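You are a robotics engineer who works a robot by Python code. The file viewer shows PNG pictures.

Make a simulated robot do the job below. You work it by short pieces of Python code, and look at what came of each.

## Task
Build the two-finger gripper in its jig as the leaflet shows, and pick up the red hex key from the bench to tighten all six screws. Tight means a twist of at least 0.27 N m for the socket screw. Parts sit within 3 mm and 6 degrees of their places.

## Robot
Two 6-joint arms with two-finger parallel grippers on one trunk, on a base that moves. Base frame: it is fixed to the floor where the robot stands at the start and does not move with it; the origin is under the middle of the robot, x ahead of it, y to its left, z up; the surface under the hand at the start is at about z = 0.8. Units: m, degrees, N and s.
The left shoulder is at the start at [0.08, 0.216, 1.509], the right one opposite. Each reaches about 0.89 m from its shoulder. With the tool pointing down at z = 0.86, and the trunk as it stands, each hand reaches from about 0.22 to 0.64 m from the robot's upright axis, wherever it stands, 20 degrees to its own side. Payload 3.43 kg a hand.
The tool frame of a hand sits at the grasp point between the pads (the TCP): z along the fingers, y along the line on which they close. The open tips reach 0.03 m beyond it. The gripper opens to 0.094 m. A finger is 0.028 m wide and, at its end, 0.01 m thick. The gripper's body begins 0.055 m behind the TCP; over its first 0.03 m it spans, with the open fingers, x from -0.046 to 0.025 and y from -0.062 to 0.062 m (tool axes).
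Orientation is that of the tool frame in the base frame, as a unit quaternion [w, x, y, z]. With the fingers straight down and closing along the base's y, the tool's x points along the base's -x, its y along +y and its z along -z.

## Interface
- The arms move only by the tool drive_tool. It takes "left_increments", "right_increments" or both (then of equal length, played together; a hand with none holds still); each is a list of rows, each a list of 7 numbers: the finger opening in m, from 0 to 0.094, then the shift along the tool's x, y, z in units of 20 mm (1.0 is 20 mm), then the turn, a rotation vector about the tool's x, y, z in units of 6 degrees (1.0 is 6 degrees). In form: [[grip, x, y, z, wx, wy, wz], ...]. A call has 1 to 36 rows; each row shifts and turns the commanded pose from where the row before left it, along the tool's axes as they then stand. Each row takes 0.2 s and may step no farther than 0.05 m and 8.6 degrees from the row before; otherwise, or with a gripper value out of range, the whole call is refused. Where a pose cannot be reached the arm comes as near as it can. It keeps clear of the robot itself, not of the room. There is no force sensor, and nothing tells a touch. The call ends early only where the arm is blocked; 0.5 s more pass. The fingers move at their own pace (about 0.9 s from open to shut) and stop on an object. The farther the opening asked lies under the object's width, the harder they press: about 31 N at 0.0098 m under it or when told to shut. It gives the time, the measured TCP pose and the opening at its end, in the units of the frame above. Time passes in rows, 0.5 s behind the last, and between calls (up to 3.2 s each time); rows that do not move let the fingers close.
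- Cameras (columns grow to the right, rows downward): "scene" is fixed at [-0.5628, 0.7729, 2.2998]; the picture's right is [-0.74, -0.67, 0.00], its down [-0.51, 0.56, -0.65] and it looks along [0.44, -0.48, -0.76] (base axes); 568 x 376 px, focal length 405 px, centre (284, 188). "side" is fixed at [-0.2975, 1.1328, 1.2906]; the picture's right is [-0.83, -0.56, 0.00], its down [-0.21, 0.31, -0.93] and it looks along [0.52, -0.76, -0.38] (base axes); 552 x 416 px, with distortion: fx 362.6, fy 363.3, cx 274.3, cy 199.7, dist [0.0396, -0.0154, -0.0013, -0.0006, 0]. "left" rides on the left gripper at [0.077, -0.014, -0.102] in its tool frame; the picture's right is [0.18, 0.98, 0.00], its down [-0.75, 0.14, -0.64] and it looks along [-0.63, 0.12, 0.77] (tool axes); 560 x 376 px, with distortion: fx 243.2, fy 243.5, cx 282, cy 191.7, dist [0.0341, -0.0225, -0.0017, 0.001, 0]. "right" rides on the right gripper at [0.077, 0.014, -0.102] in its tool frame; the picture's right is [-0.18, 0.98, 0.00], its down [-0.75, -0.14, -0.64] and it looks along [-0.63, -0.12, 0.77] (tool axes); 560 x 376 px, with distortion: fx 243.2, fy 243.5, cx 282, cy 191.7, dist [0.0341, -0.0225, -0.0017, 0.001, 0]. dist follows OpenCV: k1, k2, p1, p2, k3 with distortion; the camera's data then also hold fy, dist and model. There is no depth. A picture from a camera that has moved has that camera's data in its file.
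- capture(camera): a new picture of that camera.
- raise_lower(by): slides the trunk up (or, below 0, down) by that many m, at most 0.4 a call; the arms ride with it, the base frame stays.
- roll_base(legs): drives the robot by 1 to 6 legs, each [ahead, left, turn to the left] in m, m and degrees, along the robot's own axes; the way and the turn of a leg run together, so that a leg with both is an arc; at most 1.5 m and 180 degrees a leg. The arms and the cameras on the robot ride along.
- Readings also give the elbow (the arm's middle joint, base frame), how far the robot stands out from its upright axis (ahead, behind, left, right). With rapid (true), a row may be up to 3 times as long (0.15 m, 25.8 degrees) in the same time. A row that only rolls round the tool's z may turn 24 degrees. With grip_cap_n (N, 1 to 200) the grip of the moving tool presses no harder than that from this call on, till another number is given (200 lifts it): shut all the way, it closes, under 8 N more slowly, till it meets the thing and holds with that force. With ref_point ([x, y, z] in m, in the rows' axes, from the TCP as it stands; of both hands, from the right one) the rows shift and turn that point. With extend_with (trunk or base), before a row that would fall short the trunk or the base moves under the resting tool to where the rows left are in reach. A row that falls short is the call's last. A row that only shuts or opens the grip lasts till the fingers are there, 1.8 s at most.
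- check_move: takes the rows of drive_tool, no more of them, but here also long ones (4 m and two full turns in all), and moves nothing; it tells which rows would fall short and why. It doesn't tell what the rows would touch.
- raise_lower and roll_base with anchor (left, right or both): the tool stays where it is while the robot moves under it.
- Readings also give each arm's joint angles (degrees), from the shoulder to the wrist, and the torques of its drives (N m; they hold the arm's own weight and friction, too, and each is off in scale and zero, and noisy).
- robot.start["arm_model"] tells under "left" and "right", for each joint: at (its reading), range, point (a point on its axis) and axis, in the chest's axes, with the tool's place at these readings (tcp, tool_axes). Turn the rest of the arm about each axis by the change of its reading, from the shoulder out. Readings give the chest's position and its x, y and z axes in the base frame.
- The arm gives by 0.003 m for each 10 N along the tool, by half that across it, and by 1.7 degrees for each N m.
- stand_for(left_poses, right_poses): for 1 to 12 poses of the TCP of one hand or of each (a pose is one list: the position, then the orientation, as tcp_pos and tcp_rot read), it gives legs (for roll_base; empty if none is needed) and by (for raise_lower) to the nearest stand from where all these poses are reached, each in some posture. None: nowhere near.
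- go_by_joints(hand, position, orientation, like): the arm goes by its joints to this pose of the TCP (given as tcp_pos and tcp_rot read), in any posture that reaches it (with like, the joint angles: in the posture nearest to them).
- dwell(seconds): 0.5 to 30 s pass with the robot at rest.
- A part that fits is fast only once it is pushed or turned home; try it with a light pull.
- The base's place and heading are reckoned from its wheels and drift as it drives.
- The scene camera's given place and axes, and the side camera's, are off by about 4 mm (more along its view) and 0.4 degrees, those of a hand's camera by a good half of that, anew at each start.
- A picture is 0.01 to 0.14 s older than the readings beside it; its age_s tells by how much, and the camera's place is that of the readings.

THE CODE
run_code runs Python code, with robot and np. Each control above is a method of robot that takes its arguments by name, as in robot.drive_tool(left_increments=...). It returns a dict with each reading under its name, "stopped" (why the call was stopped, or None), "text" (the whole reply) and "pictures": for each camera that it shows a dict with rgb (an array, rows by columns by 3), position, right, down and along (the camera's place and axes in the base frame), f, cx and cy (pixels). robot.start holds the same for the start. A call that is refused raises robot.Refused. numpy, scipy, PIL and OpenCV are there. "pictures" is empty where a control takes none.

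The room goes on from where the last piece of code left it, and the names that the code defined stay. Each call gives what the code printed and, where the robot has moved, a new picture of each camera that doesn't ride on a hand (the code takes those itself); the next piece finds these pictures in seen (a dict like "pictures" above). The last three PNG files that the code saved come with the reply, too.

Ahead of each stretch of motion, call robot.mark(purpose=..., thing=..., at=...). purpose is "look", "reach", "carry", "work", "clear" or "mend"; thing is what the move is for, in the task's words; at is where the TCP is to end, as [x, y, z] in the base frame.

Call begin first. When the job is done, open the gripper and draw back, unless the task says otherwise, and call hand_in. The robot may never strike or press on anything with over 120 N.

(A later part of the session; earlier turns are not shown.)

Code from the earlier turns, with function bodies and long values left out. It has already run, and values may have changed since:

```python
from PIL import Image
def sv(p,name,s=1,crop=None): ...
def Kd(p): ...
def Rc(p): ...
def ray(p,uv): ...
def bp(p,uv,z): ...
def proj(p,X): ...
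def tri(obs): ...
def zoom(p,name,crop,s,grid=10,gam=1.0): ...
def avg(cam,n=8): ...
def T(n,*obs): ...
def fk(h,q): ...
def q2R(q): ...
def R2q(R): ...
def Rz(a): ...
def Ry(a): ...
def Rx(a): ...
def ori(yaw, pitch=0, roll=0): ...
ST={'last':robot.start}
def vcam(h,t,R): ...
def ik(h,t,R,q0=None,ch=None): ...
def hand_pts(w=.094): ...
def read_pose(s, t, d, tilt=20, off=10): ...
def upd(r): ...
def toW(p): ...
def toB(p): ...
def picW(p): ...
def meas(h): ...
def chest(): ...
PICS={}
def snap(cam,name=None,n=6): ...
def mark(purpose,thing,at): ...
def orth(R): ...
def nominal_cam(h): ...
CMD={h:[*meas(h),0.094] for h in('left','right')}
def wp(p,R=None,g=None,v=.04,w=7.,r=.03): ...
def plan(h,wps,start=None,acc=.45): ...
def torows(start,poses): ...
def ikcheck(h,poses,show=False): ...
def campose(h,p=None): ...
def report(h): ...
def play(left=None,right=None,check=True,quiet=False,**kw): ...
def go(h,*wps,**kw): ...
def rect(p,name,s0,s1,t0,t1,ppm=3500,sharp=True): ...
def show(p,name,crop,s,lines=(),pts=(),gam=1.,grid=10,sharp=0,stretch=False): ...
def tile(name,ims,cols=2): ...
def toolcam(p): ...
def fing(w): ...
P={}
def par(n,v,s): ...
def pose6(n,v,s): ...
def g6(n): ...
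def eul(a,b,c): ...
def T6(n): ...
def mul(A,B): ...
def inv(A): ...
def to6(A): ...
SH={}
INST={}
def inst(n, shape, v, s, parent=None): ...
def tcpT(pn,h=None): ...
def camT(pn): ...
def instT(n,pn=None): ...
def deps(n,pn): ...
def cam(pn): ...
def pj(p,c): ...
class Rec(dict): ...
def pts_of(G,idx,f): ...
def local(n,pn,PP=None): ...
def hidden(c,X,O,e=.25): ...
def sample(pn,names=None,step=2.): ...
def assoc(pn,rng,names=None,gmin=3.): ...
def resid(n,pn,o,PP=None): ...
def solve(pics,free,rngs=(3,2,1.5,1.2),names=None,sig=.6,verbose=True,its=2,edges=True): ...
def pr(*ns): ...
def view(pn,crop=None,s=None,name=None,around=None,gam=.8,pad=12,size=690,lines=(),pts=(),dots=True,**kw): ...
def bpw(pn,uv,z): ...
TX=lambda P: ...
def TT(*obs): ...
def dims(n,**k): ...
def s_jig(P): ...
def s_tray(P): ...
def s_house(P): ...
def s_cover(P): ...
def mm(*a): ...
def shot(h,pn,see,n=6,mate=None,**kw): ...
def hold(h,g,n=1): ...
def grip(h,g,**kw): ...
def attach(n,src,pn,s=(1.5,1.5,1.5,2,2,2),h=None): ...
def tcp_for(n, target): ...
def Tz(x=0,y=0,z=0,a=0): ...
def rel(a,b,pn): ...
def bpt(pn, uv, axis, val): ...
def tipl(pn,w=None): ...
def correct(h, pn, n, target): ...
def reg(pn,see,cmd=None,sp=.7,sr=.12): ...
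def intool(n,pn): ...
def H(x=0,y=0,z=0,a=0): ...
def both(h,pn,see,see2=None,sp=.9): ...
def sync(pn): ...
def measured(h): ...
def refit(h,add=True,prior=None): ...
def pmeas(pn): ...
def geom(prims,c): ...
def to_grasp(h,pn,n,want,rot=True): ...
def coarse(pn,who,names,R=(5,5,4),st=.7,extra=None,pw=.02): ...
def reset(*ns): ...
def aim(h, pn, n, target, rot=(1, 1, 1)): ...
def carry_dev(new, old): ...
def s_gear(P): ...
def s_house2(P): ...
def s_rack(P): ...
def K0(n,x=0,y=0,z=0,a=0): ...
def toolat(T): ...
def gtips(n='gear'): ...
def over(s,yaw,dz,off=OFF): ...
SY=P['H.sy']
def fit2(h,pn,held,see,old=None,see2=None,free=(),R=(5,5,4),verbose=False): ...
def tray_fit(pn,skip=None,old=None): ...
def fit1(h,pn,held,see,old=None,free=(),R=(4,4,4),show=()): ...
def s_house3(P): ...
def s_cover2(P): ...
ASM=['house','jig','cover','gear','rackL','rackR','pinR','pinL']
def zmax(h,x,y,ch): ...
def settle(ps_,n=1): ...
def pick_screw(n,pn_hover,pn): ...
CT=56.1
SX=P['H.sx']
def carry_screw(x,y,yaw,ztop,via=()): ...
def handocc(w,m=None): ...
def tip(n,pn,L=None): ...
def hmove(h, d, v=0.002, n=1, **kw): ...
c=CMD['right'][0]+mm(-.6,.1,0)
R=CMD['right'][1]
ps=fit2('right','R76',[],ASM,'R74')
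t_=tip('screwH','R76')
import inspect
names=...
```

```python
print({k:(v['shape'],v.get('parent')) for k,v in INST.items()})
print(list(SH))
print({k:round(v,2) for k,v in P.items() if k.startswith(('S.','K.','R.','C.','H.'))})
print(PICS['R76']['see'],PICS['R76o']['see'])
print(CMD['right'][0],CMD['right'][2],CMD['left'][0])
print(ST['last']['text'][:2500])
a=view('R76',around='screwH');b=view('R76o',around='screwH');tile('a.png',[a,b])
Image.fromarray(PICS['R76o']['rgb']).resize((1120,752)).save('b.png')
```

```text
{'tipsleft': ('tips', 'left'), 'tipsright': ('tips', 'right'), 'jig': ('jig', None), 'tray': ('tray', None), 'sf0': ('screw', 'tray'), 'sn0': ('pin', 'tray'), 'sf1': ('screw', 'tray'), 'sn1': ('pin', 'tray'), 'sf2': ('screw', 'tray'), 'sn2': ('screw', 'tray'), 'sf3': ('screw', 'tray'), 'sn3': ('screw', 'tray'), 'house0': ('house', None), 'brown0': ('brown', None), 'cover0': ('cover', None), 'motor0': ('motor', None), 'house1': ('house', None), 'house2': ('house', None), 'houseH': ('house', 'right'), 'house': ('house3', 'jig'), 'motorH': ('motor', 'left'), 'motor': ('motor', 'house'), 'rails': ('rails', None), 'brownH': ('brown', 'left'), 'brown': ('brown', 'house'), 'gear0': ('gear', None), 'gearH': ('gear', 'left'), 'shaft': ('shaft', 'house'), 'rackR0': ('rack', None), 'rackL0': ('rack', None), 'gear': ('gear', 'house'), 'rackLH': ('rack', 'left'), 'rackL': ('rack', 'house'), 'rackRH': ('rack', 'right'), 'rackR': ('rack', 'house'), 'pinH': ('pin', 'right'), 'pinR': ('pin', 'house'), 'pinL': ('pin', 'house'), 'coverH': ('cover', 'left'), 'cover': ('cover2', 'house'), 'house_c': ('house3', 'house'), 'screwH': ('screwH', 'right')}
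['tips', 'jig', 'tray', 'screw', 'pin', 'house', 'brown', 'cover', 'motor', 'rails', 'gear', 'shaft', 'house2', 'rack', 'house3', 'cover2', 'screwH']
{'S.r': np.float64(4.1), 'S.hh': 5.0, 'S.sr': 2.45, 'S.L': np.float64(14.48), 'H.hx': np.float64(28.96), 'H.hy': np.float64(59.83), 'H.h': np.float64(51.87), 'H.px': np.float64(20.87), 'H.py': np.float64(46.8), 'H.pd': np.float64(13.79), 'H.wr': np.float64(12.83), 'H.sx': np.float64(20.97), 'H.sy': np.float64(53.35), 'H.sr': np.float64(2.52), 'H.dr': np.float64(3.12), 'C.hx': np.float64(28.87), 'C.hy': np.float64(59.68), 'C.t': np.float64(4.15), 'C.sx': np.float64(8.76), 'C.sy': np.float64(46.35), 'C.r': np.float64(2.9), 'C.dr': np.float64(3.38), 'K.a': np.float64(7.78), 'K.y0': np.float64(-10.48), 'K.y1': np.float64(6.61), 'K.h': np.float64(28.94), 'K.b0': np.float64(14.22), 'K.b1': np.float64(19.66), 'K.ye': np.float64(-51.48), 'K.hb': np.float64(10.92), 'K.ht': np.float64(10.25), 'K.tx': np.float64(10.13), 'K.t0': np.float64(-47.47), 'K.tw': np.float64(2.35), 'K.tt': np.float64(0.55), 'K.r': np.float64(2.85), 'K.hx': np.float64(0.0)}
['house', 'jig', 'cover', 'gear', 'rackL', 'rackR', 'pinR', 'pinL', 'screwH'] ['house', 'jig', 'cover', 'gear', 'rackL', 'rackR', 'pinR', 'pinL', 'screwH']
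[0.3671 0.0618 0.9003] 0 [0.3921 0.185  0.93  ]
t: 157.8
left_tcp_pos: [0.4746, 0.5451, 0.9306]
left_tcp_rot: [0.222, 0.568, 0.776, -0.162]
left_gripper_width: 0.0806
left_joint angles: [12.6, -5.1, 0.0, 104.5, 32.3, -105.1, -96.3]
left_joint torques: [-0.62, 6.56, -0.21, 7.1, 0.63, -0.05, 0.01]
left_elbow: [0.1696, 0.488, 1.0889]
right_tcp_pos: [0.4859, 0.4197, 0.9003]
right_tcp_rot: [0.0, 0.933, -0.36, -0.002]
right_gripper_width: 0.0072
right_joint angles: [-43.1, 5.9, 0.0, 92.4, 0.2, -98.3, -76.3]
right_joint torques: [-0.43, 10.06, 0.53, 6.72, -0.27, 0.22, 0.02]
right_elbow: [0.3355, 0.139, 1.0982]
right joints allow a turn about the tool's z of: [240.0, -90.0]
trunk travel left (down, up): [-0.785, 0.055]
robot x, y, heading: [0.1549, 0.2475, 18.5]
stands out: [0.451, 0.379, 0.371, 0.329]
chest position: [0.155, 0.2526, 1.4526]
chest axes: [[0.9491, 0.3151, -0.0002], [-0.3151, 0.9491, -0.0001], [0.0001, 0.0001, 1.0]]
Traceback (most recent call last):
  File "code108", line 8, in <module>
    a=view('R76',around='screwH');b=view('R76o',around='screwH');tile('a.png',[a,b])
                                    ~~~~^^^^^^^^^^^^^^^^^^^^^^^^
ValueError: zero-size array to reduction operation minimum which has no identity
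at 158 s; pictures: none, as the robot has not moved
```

```python
a=view('R76',around=['screwH'],pad=35);b=view('R76o',around=['screwH'],pad=35);tile('a.png',[a,b])
Image.fromarray(PICS['R76o']['rgb']).resize((1120,752)).save('b.png')
Image.fromarray(PICS['R76']['rgb']).resize((1120,752)).save('c.png')
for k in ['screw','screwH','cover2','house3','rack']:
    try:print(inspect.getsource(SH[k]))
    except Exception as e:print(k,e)
```

```text
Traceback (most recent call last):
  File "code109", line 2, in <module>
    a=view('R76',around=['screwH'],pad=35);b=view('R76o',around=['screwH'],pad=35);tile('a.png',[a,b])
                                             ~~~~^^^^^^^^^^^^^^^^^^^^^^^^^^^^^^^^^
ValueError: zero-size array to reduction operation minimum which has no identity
at 158 s; pictures: none, as the robot has not moved
```

```python
import dis
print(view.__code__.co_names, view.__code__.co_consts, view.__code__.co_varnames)
dis.dis(view)
```

```text
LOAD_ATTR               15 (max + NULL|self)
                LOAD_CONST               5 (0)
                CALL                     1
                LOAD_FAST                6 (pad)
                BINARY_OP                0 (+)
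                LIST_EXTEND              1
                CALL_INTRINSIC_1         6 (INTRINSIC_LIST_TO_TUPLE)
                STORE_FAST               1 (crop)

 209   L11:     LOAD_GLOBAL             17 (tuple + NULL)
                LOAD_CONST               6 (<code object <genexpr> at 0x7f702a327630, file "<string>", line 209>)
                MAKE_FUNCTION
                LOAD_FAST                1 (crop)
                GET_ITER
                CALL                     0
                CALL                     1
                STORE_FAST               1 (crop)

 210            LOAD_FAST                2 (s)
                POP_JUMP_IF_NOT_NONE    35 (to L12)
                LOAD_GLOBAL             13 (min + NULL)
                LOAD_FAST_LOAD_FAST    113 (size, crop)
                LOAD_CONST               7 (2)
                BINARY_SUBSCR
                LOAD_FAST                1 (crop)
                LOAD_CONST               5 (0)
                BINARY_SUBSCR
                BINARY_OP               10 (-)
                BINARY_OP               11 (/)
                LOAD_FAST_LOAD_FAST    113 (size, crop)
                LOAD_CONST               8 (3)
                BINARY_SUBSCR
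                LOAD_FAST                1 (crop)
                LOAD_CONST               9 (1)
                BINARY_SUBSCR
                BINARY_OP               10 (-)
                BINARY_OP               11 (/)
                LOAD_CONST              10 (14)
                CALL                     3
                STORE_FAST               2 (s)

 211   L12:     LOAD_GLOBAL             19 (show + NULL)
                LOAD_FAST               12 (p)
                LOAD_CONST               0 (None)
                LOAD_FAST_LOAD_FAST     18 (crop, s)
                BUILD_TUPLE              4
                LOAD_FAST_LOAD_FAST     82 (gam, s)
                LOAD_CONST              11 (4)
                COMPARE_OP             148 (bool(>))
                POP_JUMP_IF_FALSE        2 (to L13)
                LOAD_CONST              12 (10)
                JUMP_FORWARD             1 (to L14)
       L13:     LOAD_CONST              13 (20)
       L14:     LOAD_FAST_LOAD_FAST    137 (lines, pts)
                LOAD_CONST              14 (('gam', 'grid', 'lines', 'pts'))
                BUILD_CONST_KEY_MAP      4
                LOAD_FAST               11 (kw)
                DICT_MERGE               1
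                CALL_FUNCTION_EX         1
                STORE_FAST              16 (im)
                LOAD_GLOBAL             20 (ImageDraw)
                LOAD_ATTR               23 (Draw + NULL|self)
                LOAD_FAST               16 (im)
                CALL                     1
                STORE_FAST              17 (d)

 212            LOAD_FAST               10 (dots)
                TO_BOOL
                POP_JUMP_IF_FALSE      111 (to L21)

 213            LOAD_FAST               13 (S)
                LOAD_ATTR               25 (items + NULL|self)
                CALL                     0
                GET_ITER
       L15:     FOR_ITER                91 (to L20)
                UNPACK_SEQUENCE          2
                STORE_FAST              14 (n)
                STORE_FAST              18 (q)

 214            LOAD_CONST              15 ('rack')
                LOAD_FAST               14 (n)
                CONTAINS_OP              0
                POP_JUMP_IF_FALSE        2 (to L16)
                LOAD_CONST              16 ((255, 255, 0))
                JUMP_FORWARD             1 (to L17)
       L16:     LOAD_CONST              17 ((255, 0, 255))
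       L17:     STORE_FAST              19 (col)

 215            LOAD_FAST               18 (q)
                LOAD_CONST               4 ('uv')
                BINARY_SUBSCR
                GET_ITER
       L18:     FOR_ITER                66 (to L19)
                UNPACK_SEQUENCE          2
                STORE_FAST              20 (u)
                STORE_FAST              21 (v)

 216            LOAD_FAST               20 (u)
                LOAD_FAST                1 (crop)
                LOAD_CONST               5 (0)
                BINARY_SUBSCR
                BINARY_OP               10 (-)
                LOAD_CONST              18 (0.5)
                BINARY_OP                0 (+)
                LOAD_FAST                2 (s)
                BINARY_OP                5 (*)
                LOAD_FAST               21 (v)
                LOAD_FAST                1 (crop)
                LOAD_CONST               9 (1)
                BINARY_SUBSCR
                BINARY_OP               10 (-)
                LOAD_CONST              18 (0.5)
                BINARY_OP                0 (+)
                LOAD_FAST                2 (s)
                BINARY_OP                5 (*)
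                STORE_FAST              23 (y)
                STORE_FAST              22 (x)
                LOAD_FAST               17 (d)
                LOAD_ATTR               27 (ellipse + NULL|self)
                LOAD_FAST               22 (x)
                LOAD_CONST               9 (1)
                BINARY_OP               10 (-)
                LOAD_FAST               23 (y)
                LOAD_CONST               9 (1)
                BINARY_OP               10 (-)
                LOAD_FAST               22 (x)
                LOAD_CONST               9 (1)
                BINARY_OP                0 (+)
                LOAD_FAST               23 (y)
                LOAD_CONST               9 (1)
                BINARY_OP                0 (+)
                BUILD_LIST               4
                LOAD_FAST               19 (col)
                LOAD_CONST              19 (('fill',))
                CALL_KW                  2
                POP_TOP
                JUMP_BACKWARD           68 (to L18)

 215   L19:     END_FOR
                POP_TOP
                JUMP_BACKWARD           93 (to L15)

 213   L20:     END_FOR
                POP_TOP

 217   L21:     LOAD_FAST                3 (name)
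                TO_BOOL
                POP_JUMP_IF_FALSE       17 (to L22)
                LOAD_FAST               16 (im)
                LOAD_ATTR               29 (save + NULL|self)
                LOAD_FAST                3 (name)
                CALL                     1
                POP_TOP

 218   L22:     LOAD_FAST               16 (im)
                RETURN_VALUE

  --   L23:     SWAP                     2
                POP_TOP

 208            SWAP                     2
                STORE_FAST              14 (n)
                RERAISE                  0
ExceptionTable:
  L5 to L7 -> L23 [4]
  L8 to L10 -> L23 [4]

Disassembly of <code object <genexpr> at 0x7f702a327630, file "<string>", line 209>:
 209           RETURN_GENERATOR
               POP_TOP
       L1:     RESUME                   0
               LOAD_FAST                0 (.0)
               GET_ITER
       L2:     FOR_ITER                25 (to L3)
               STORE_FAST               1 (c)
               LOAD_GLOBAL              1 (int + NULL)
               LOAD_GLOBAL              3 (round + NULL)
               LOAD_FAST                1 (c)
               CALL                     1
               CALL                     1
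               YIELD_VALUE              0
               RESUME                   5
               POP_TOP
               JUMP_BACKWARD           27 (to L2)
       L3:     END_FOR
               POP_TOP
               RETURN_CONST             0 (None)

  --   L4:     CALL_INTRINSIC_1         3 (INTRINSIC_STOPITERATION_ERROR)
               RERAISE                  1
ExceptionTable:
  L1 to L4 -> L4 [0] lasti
at 158 s; pictures: none, as the robot has not moved
```

```python
def look(pn,X,half=45,size=690,dots=False,stretch=True,name=None,**kw):
    uv=proj(cam(pn),np.array(X,float)/1e3)
    return view(pn,crop=(uv[0]-half,uv[1]-half,uv[0]+half,uv[1]+half),s=size/(2*half),dots=dots,stretch=stretch,name=name,**kw)
X=H(-SX,SY,60)[0]
a=look('R76',X,dots=True);b=look('R76o',X,dots=True);tile('a.png',[a,b])
Image.fromarray(PICS['R76o']['rgb']).resize((1120,752)).save('b.png')
Image.fromarray(PICS['R76']['rgb']).resize((1120,752)).save('c.png')
```

```text
at 158 s; pictures: a.png, b.png, c.png
```

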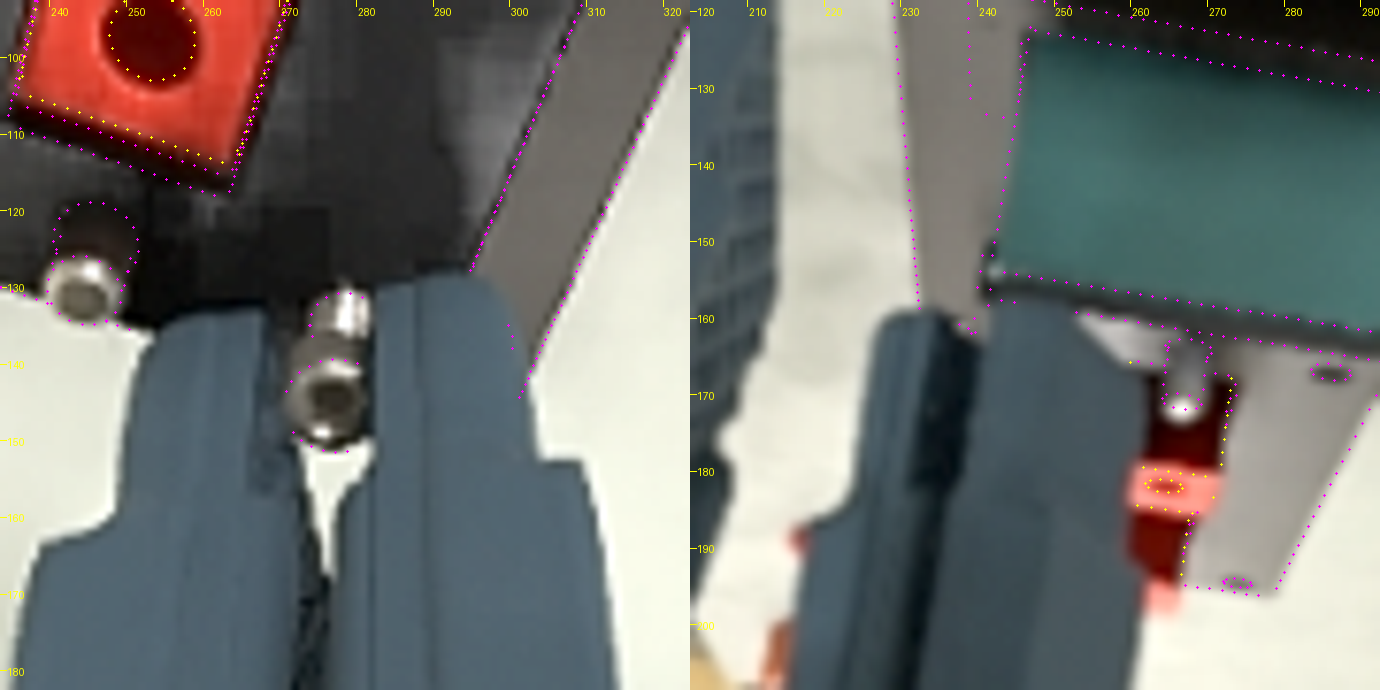

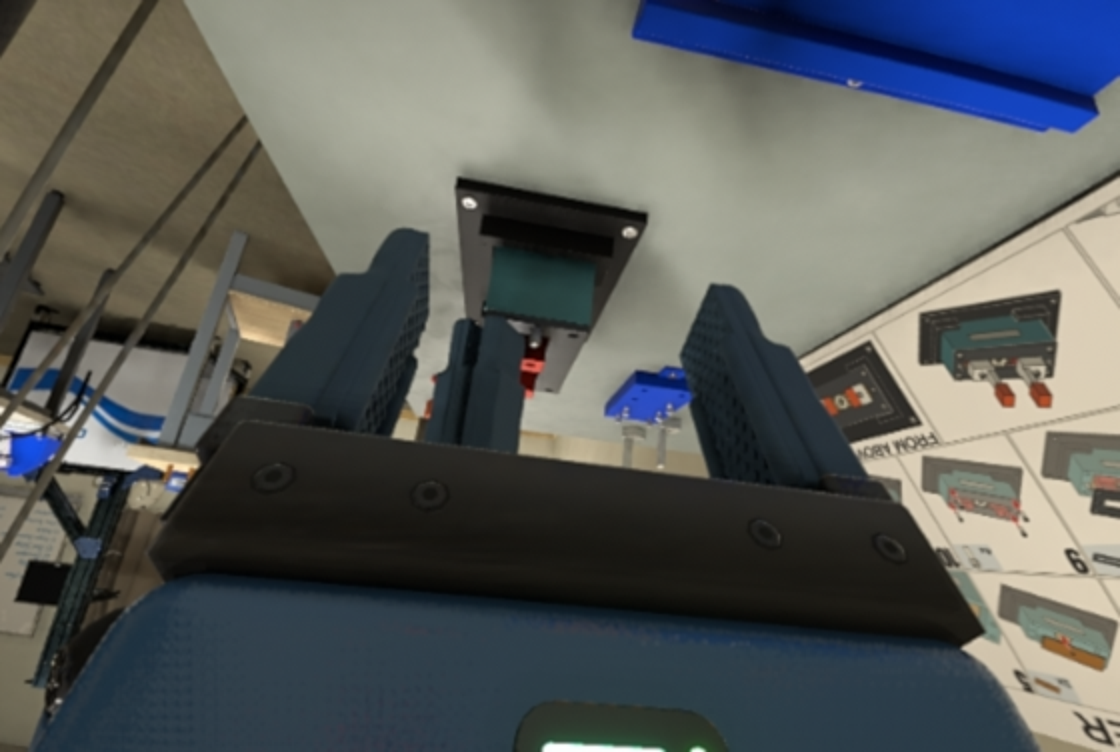

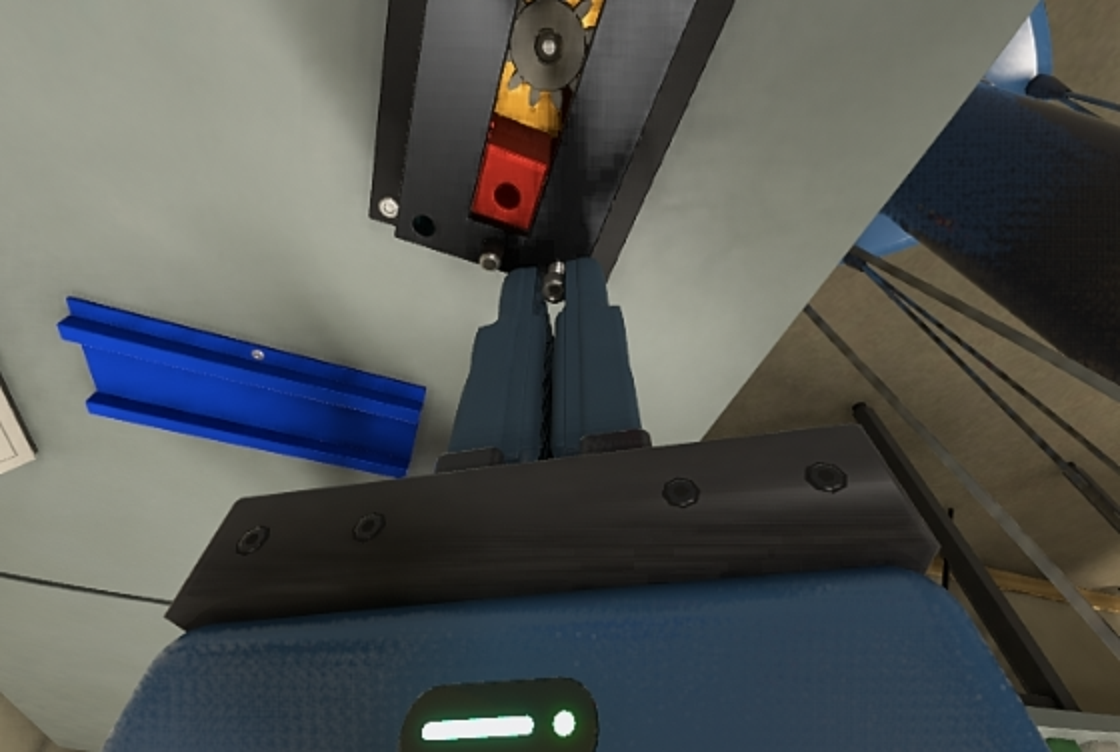

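```python
mark('carry','screw',CMD['right'][0]+mm(0,0,-4))
hmove('right',[0,0,-4],v=.002,n=1)
fit2('right','R77',['screwH'],ASM,old='R76')
print('tip',tip('screwH','R77').round(2), ST['last']['right_joint torques'])
X=H(-SX,SY,60)[0]
a=look('R77',X,dots=False);b=look('R77o',X,dots=False);tile('a.png',[a,b])
```

```text
right t 158.7 at [0.3675 0.0623 0.897 ] err mm [0.3 0.5 0.7] cam err [-1.9  0.1  0.5] rot [ 0.3   0.08 -0.03] grip 0.0072
house [ 0.34 -0.16 -0.35] scores 0.73 0.67 hand-cmd [ 0.16 -0.01  0.67]
screwH in house [-21.26  53.34  64.41 120.32   0.64   0.01] in hand [ -6.68   0.21 -25.33   0.     0.99   0.05]
tip [-21.15  53.15  44.93] [0.02, 9.9, 0.5, 7.04, -0.46, 0.38, 0.09]
at 159 s; pictures: scene, side, a.png
```

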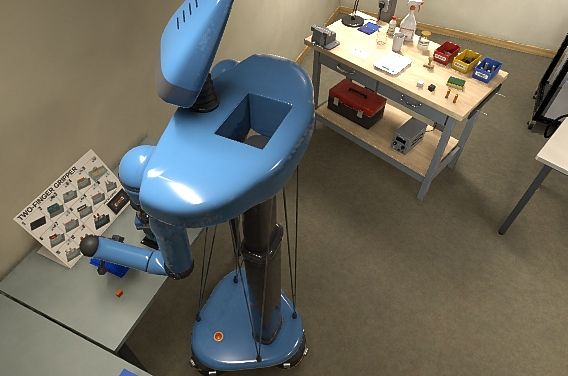

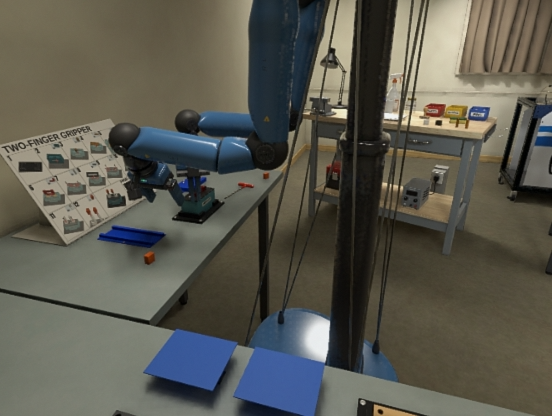

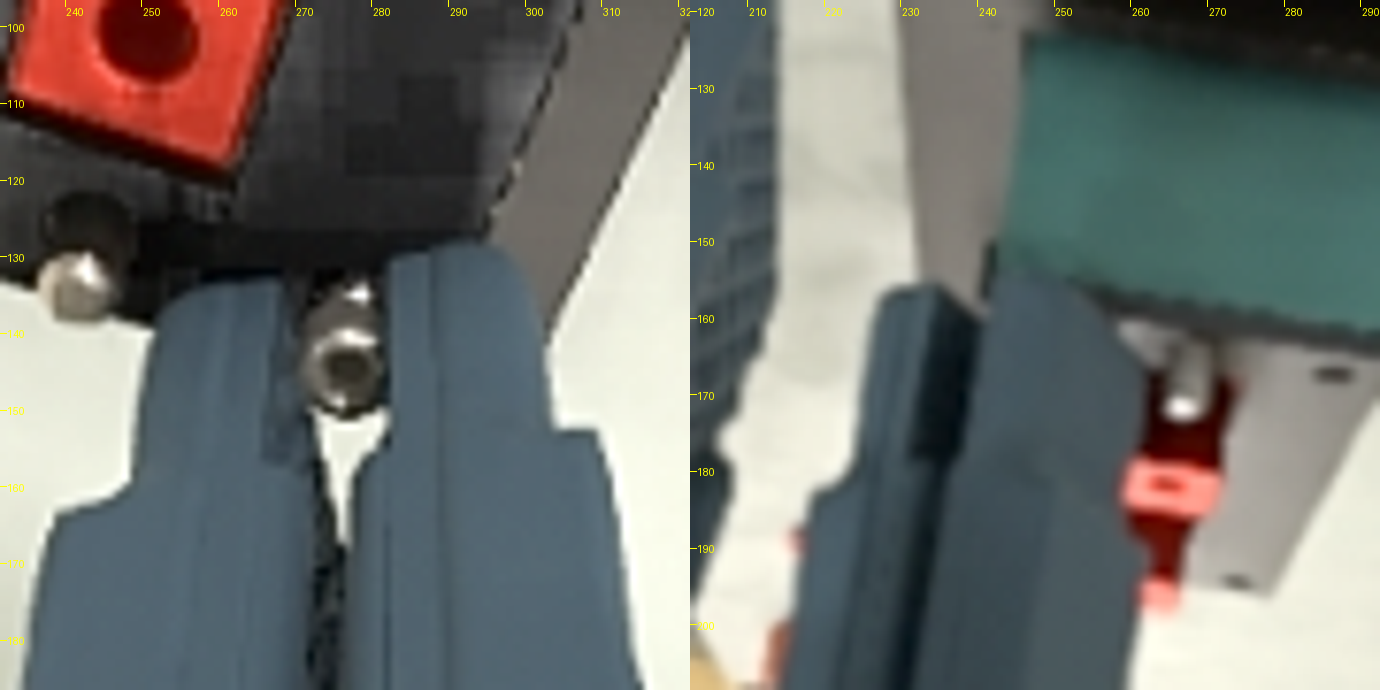

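```python
print('before', (tcpT('R76')[0]-PICS['R76']['cmd'][0]*1e3).round(2))
hmove('right',[0,0,-2.5],v=.002,n=1)
fit2('right','R78',['screwH'],ASM,old='R77')
print('tip',tip('screwH','R78').round(2), ST['last']['right_joint torques'])
X=H(-SX,SY,60)[0]
a=look('R78',X,dots=False);b=look('R78o',X,dots=False);tile('a.png',[a,b])
```

```text
before [0.81 0.43 0.46]
right t 159.5 at [0.3674 0.0624 0.897 ] err mm [0.3 0.6 3.2] cam err [-2.   0.3  3. ] rot [ 0.2  -0.01 -0.03] grip 0.0072
house [ 0.22 -0.15 -0.01] scores 0.7 0.67 hand-cmd [ 0.1  -0.08  3.38]
screwH in house [-20.81  53.33  64.62 119.98   0.68  -0.02] in hand [ -6.71   0.19 -25.34   0.     0.91   0.05]
tip [-20.69  53.13  45.14] [0.13, 8.94, 0.89, 5.84, -0.27, 0.45, 0.06]
at 160 s; pictures: scene, side, a.png
```

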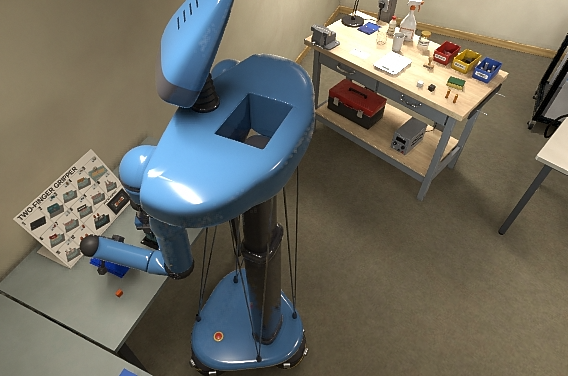

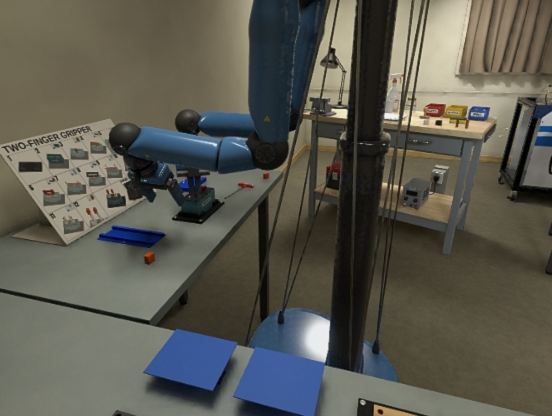

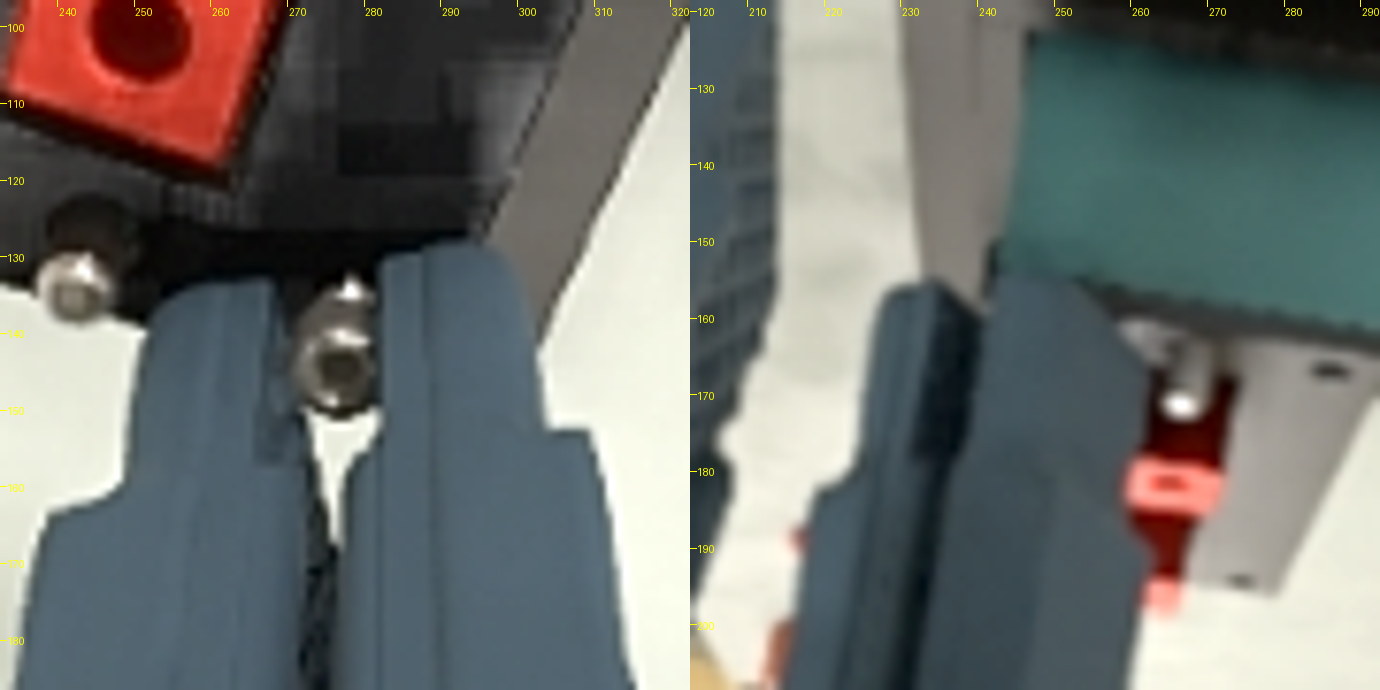

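```python
ZTH=64.5
inst('scNL','screw',[-SX,SY,ZTH,0,0,0],[.3,.3,.5,0,0,0],'house')
def release_to(n,yaw,g=.013):
    c=CMD['right'][0].copy();s=instT(n)[0];p,R=over(s,yaw,37.7)
    mark('clear','screw',c+mm(0,0,25))
    a=[[c+mm(0,0,2.5),CMD['right'][1],g]]*2
    play(right=a,check=False,quiet=True)
    mark('reach','screw',p)
    c=CMD['right'][0];d=(p-c)*[1,1,0];d/=np.linalg.norm(d)
    w=[wp(c+mm(0,0,16),r=0.004,v=.012),wp([c[0]+d[0]*.01,c[1]+d[1]*.01,.93],r=.02),wp([p[0]-d[0]*.02,p[1]-d[1]*.02,.915],R,g=.02,r=.03),wp(p,v=.02)]
    play(right=settle(plan('right',w)));print(refit('right'))
release_to('sf1',45)
print(tray_fit('R79'));print(intool('sf1','R79').round(2))
a=look('R79',instT('sf1')[0],half=70,dots=True)
shot('left','L79',ASM+['scNL']);b=look('L79',H(-SX,SY,60)[0],dots=True);tile('a.png',[a,b])
```

```text
right t 164.0 at [ 0.5658 -0.1881  0.8642] err mm [-0.1  0.9  1.7] cam err [-0.6  1.5  0.4] rot [ 0.07 -0.07  0.19] grip 0.0199
[-0.01  0.13  0.11  0.   -0.01  0.02]
(array([0. , 1.4, 0. ]), 0.74)
[ -8.28  -1.88 -39.11 -44.99   0.06  -0.13]
at 164 s; pictures: scene, side, a.png
```

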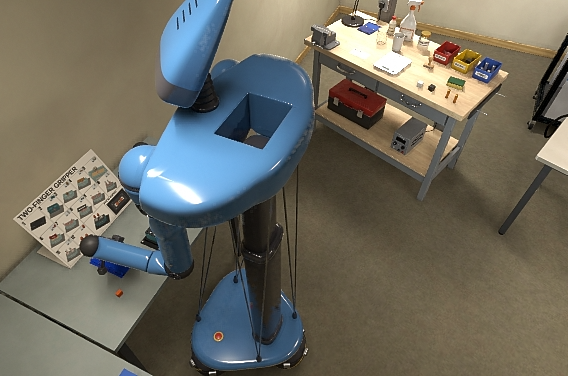

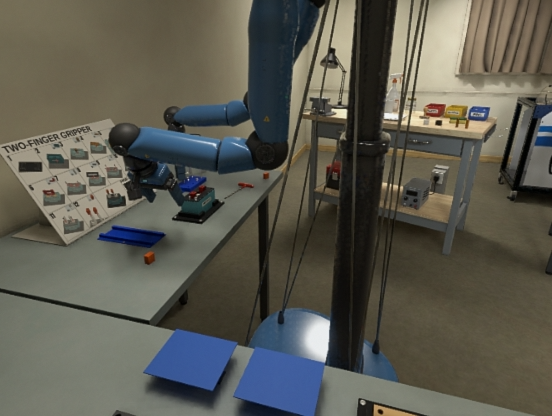

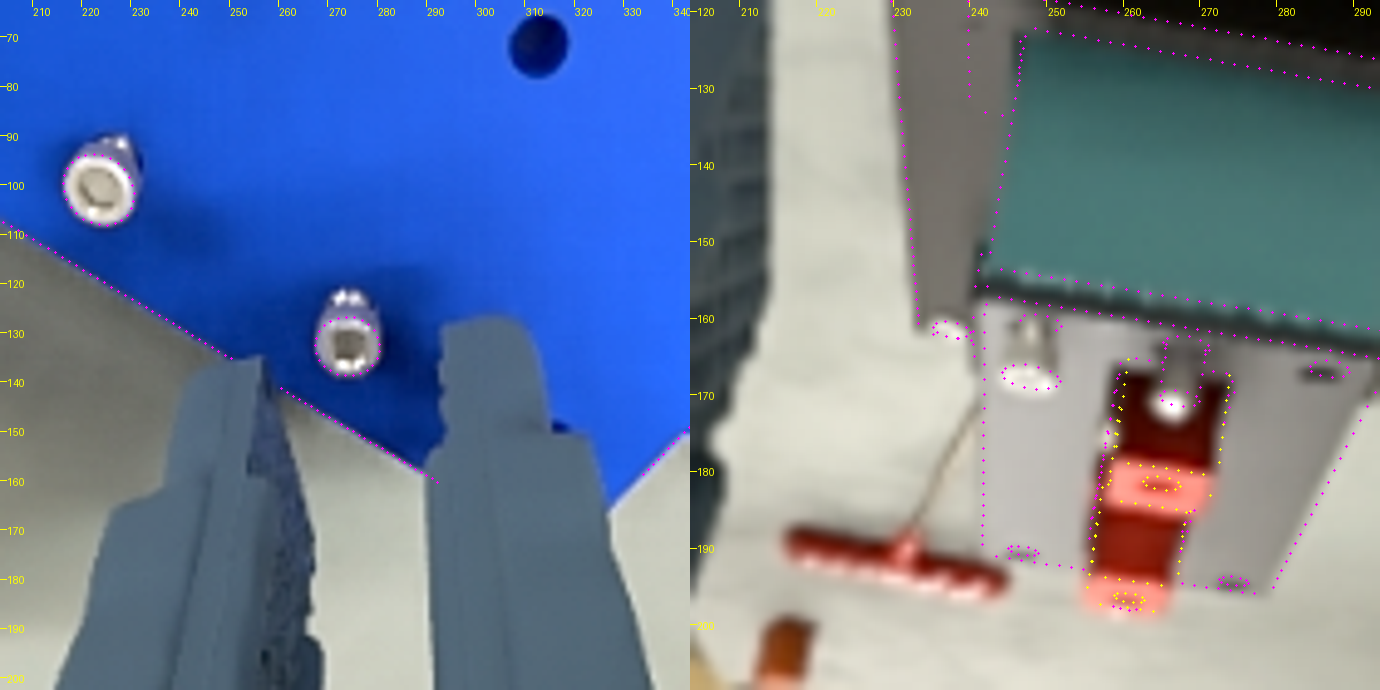

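```python
pick_screw('sf1','R79','R80')
carry_screw(SX,SY,0,CT+24)
def screw_check(pn,old=None,extra=()):
    ps=fit2('right',pn,[],ASM+list(extra),old=old)
    for q in ps:PICS[q]['see'].append('screwH')
    v=g6('screwH');inst('screwH','screwH',v,[.4,.3,.5,0,2.5,1.5],'right')
    solve(ps,['screwH'],names=['screwH'],rngs=(2,1.5,1.2),verbose=False)
    print('in hand',g6('screwH').round(2),'head',rel('screwH','house',pn).round(2),'tip',tip('screwH',pn).round(2))
    X=instT('screwH',pn)[0]-[0,0,12]
    tile('a.png',[look(pn,X,dots=True),look(pn+'o',X,dots=True)])
screw_check('R81',extra=['scNL'])
```

```text
in hand [ -7.04   0.1  -25.21 -44.98   0.19  -0.09] grip 0.0076
house [ 0.42 -0.46  0.11] scores 0.64 0.68 hand-cmd [0.13 1.02 0.83]
in hand [ -6.86  -0.13 -24.91   0.     0.67  -0.64] head [21.18 54.56 81.1   0.07  0.54 -0.51] tip [21.   54.38 61.62]
at 169 s; pictures: scene, side, a.png
```

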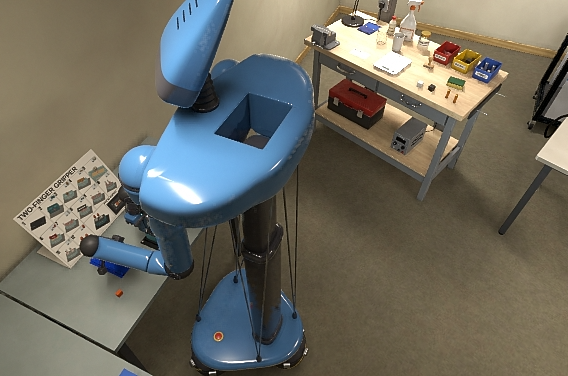

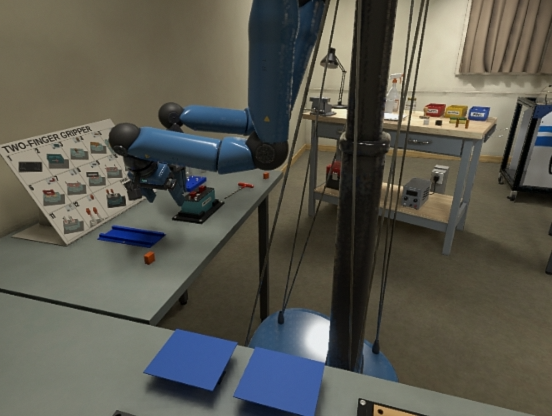

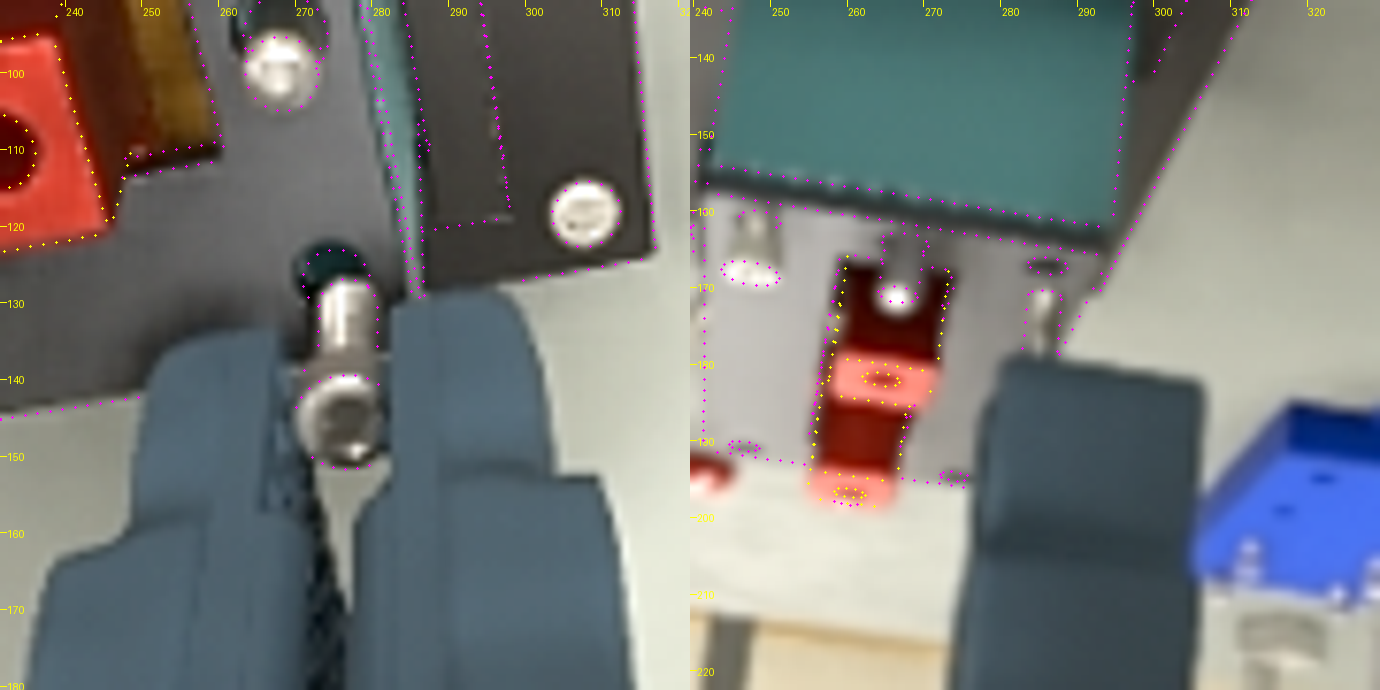

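```python
def tip_to(pn,x,y,z,v=.002):
    t=tip('screwH',pn);hmove('right',np.array([x,y,z])-t,v=v,quiet=True)
tip_to('R81',SX,SY,57.2,v=.003)
fit2('right','R82',['screwH'],ASM+['scNL'],old='R81');print(tip('screwH','R82').round(2))
X=H(SX,SY,58)[0];tile('a.png',[look('R82',X,dots=True),look('R82o',X,dots=True)])
```

```text
house [ 0.6  -0.43  0.15] scores 0.65 0.68 hand-cmd [-0.04  0.96  1.02]
screwH in house [20.93 53.36 76.67 -0.07 -0.84 -0.73] in hand [ -6.75  -0.18 -25.12   0.    -0.76  -0.86]
[21.21 53.11 57.19]
at 169 s; pictures: scene, side, a.png
```

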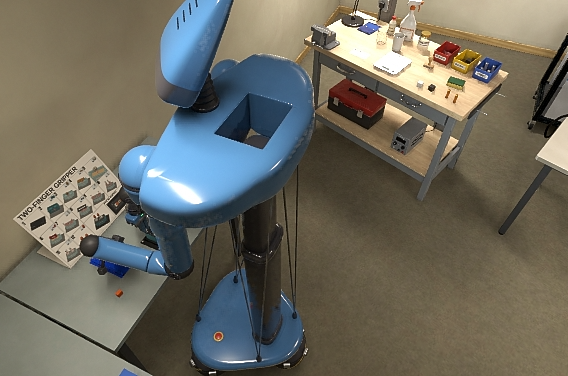

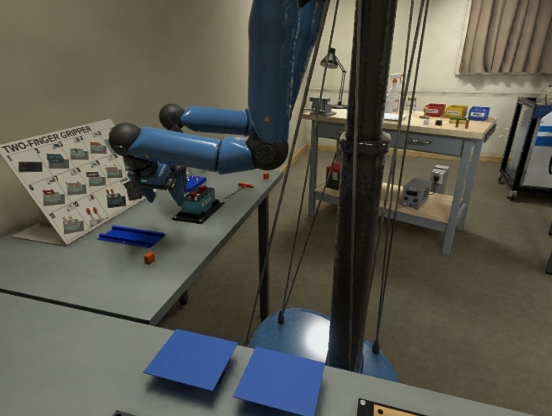

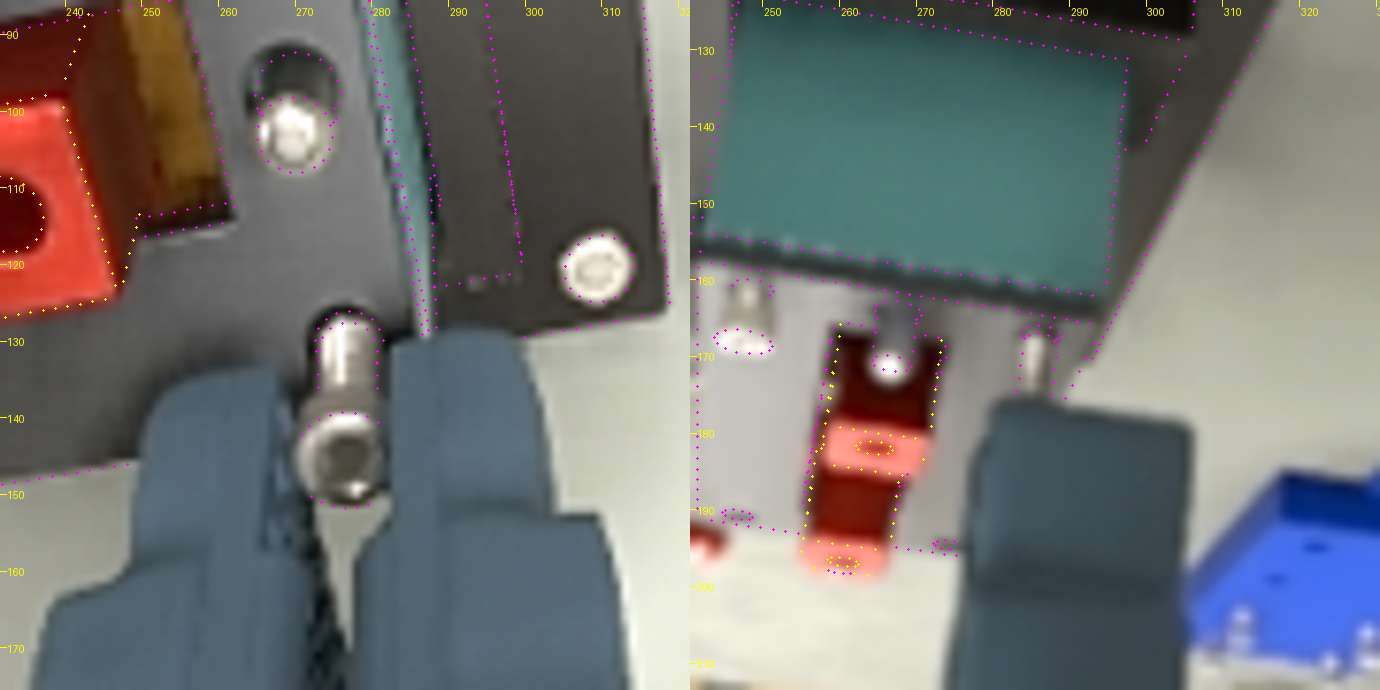

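```python
def zerr(h='right'): return (meas(h)[0][2]-CMD[h][0][2])*1e3
def feed_screw(pn,pn2,x,y,zstop=ZTH,first=7.5,see=None):
    z0=zerr();t=tip('screwH',pn);hd=rel('screwH','house',pn)
    hmove('right',[(x-t[0])*.5,(y-t[1])*.5,-first],v=.003,n=0,quiet=True);e=zerr()-z0;print('deflection',round(e,2))
    if e<1.2:
        hmove('right',[0,0,-(hd[2]-zstop+1.5-first)],v=.003,n=0,quiet=True);print('deflection',round(zerr()-z0,2))
    fit2('right',pn2,['screwH'],see or SEE,old=pn);print(tip('screwH',pn2).round(2))
    X=H(x,y,zstop-4)[0];tile('a.png',[look(pn2,X,dots=True),look(pn2+'o',X,dots=True)])
SEE=ASM+['scNL']
feed_screw('R82','R83',SX,SY)
```

```text
deflection -0.4
deflection 1.17
house [ 0.14 -0.02  0.44] scores 0.64 0.68 hand-cmd [-0.59  0.85  2.22]
screwH in house [20.96 53.07 64.27 -0.18  0.35  0.33] in hand [ -6.81  -0.04 -25.02   0.     0.51  -0.03]
[20.84 53.18 44.79]
at 171 s; pictures: scene, side, a.png
```

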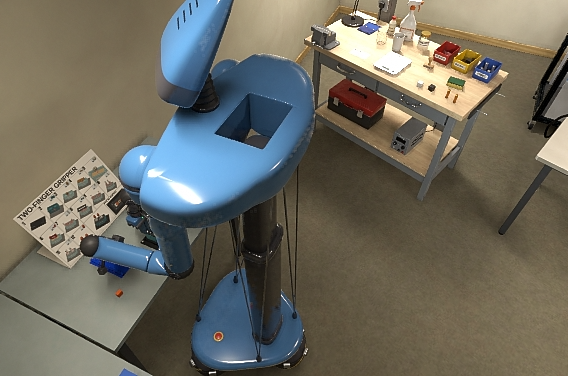

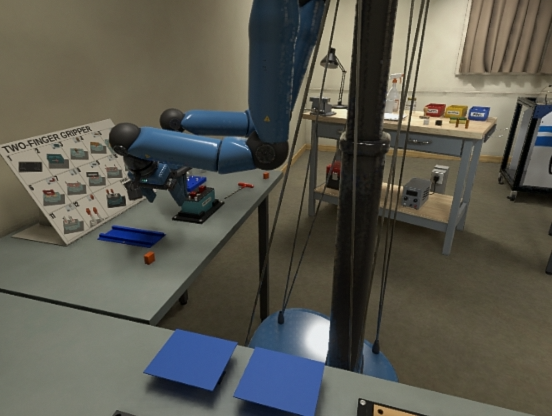

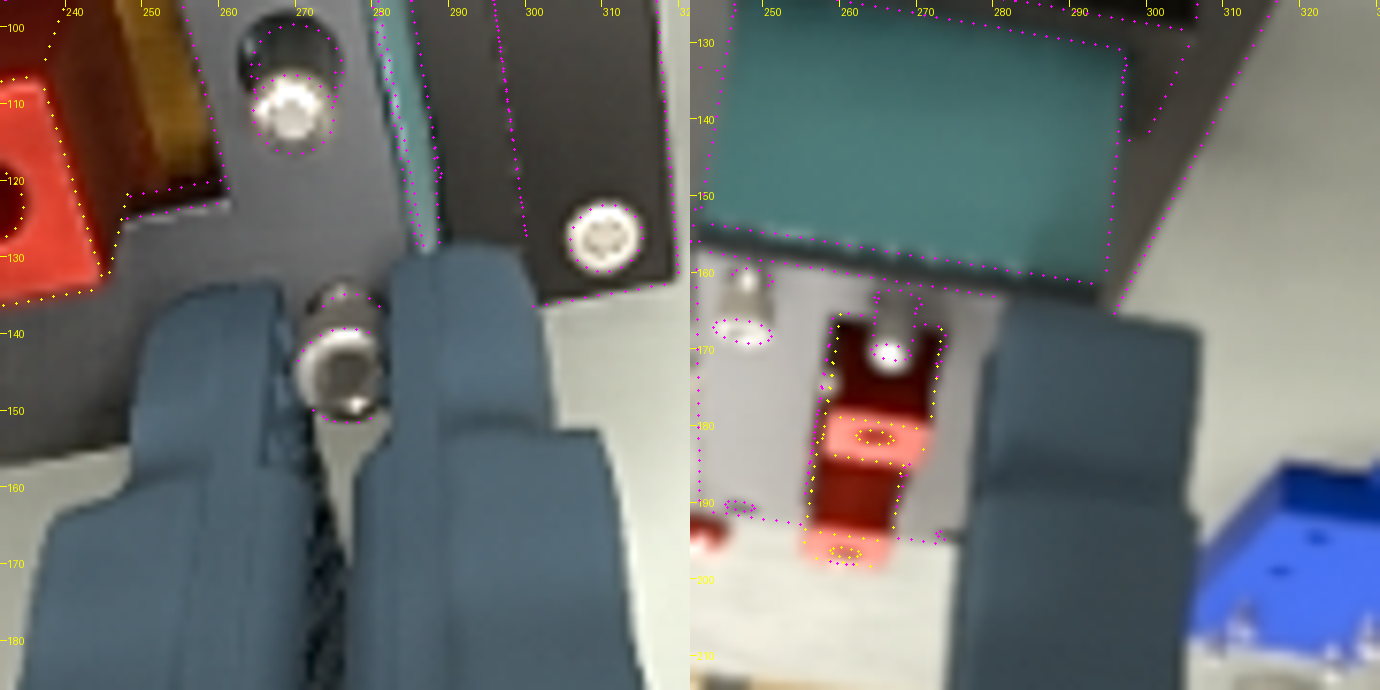

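```python
inst('scFL','screw',[SX,SY,ZTH,0,0,0],[.3,.3,.5,0,0,0],'house');SEE=ASM+['scNL','scFL']
release_to('sf2',0)
print(tray_fit('R84'));print(intool('sf2','R84').round(2))
a=look('R84',instT('sf2')[0],half=70,dots=True)
shot('left','L84',SEE);b=look('L84',H(0,SY,60)[0],dots=True);tile('a.png',[a,b])
```

```text
right t 175.8 at [ 0.5692 -0.2299  0.8643] err mm [ 1.  -1.1  2. ] cam err [1.1 1.5 1.2] rot [ 0.1  -0.03  0.31] grip 0.0202
[ 0.06  0.12  0.18  0.   -0.02  0.03]
(array([-0.7,  0.7,  0.7]), 0.72)
[ -6.9   -0.73 -39.26  -0.12   0.05  -0.12]
at 176 s; pictures: scene, side, a.png
```

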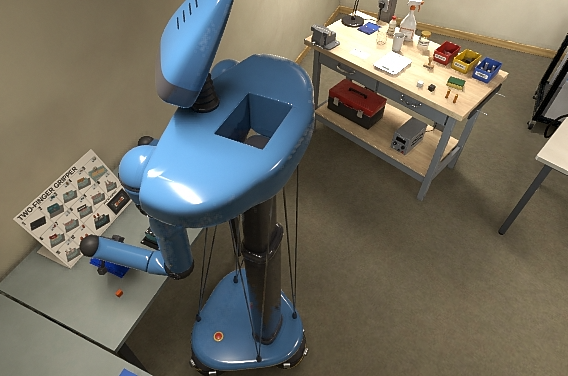

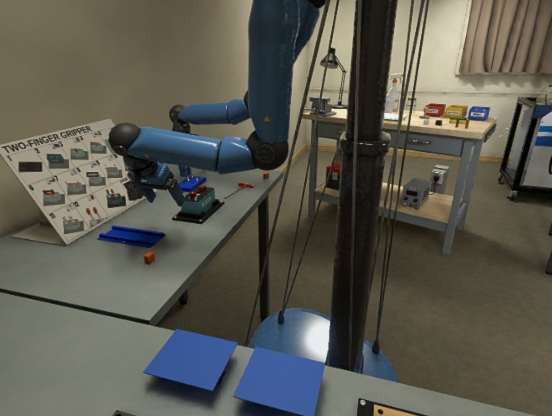

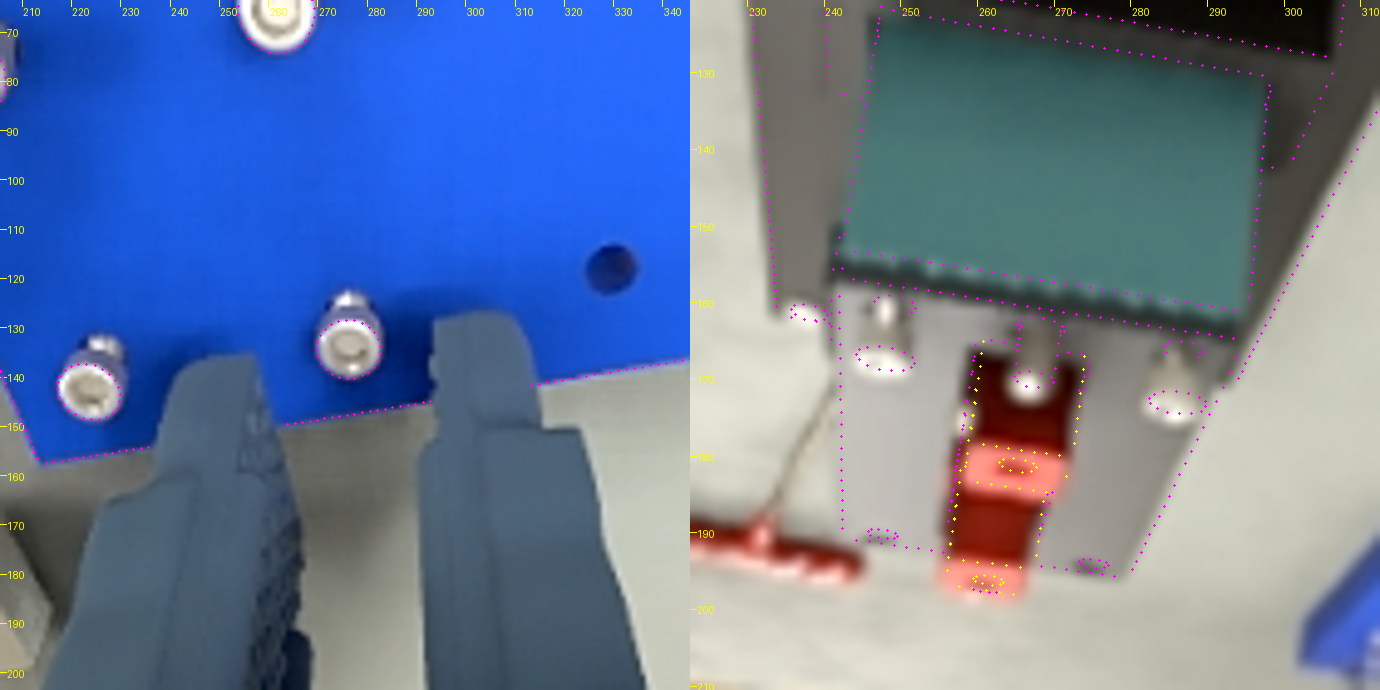

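```python
pick_screw('sf2','R84','R85')
carry_screw(SX,-SY,0,CT+23)
screw_check('R86',extra=['scNL','scFL'])
```

```text
in hand [ -7.14  -1.08 -25.64  -0.1    0.08  -0.12] grip 0.0069
house [ 0.23 -0.09  0.06] scores 0.71 0.69 hand-cmd [-0.9   0.88 -1.3 ]
in hand [ -7.14  -0.09 -25.59   0.     0.2   -1.75] head [ 20.52 -52.22  77.88   0.56  -0.03  -1.71] tip [ 20.54 -52.8   58.41]
at 181 s; pictures: scene, side, a.png
```

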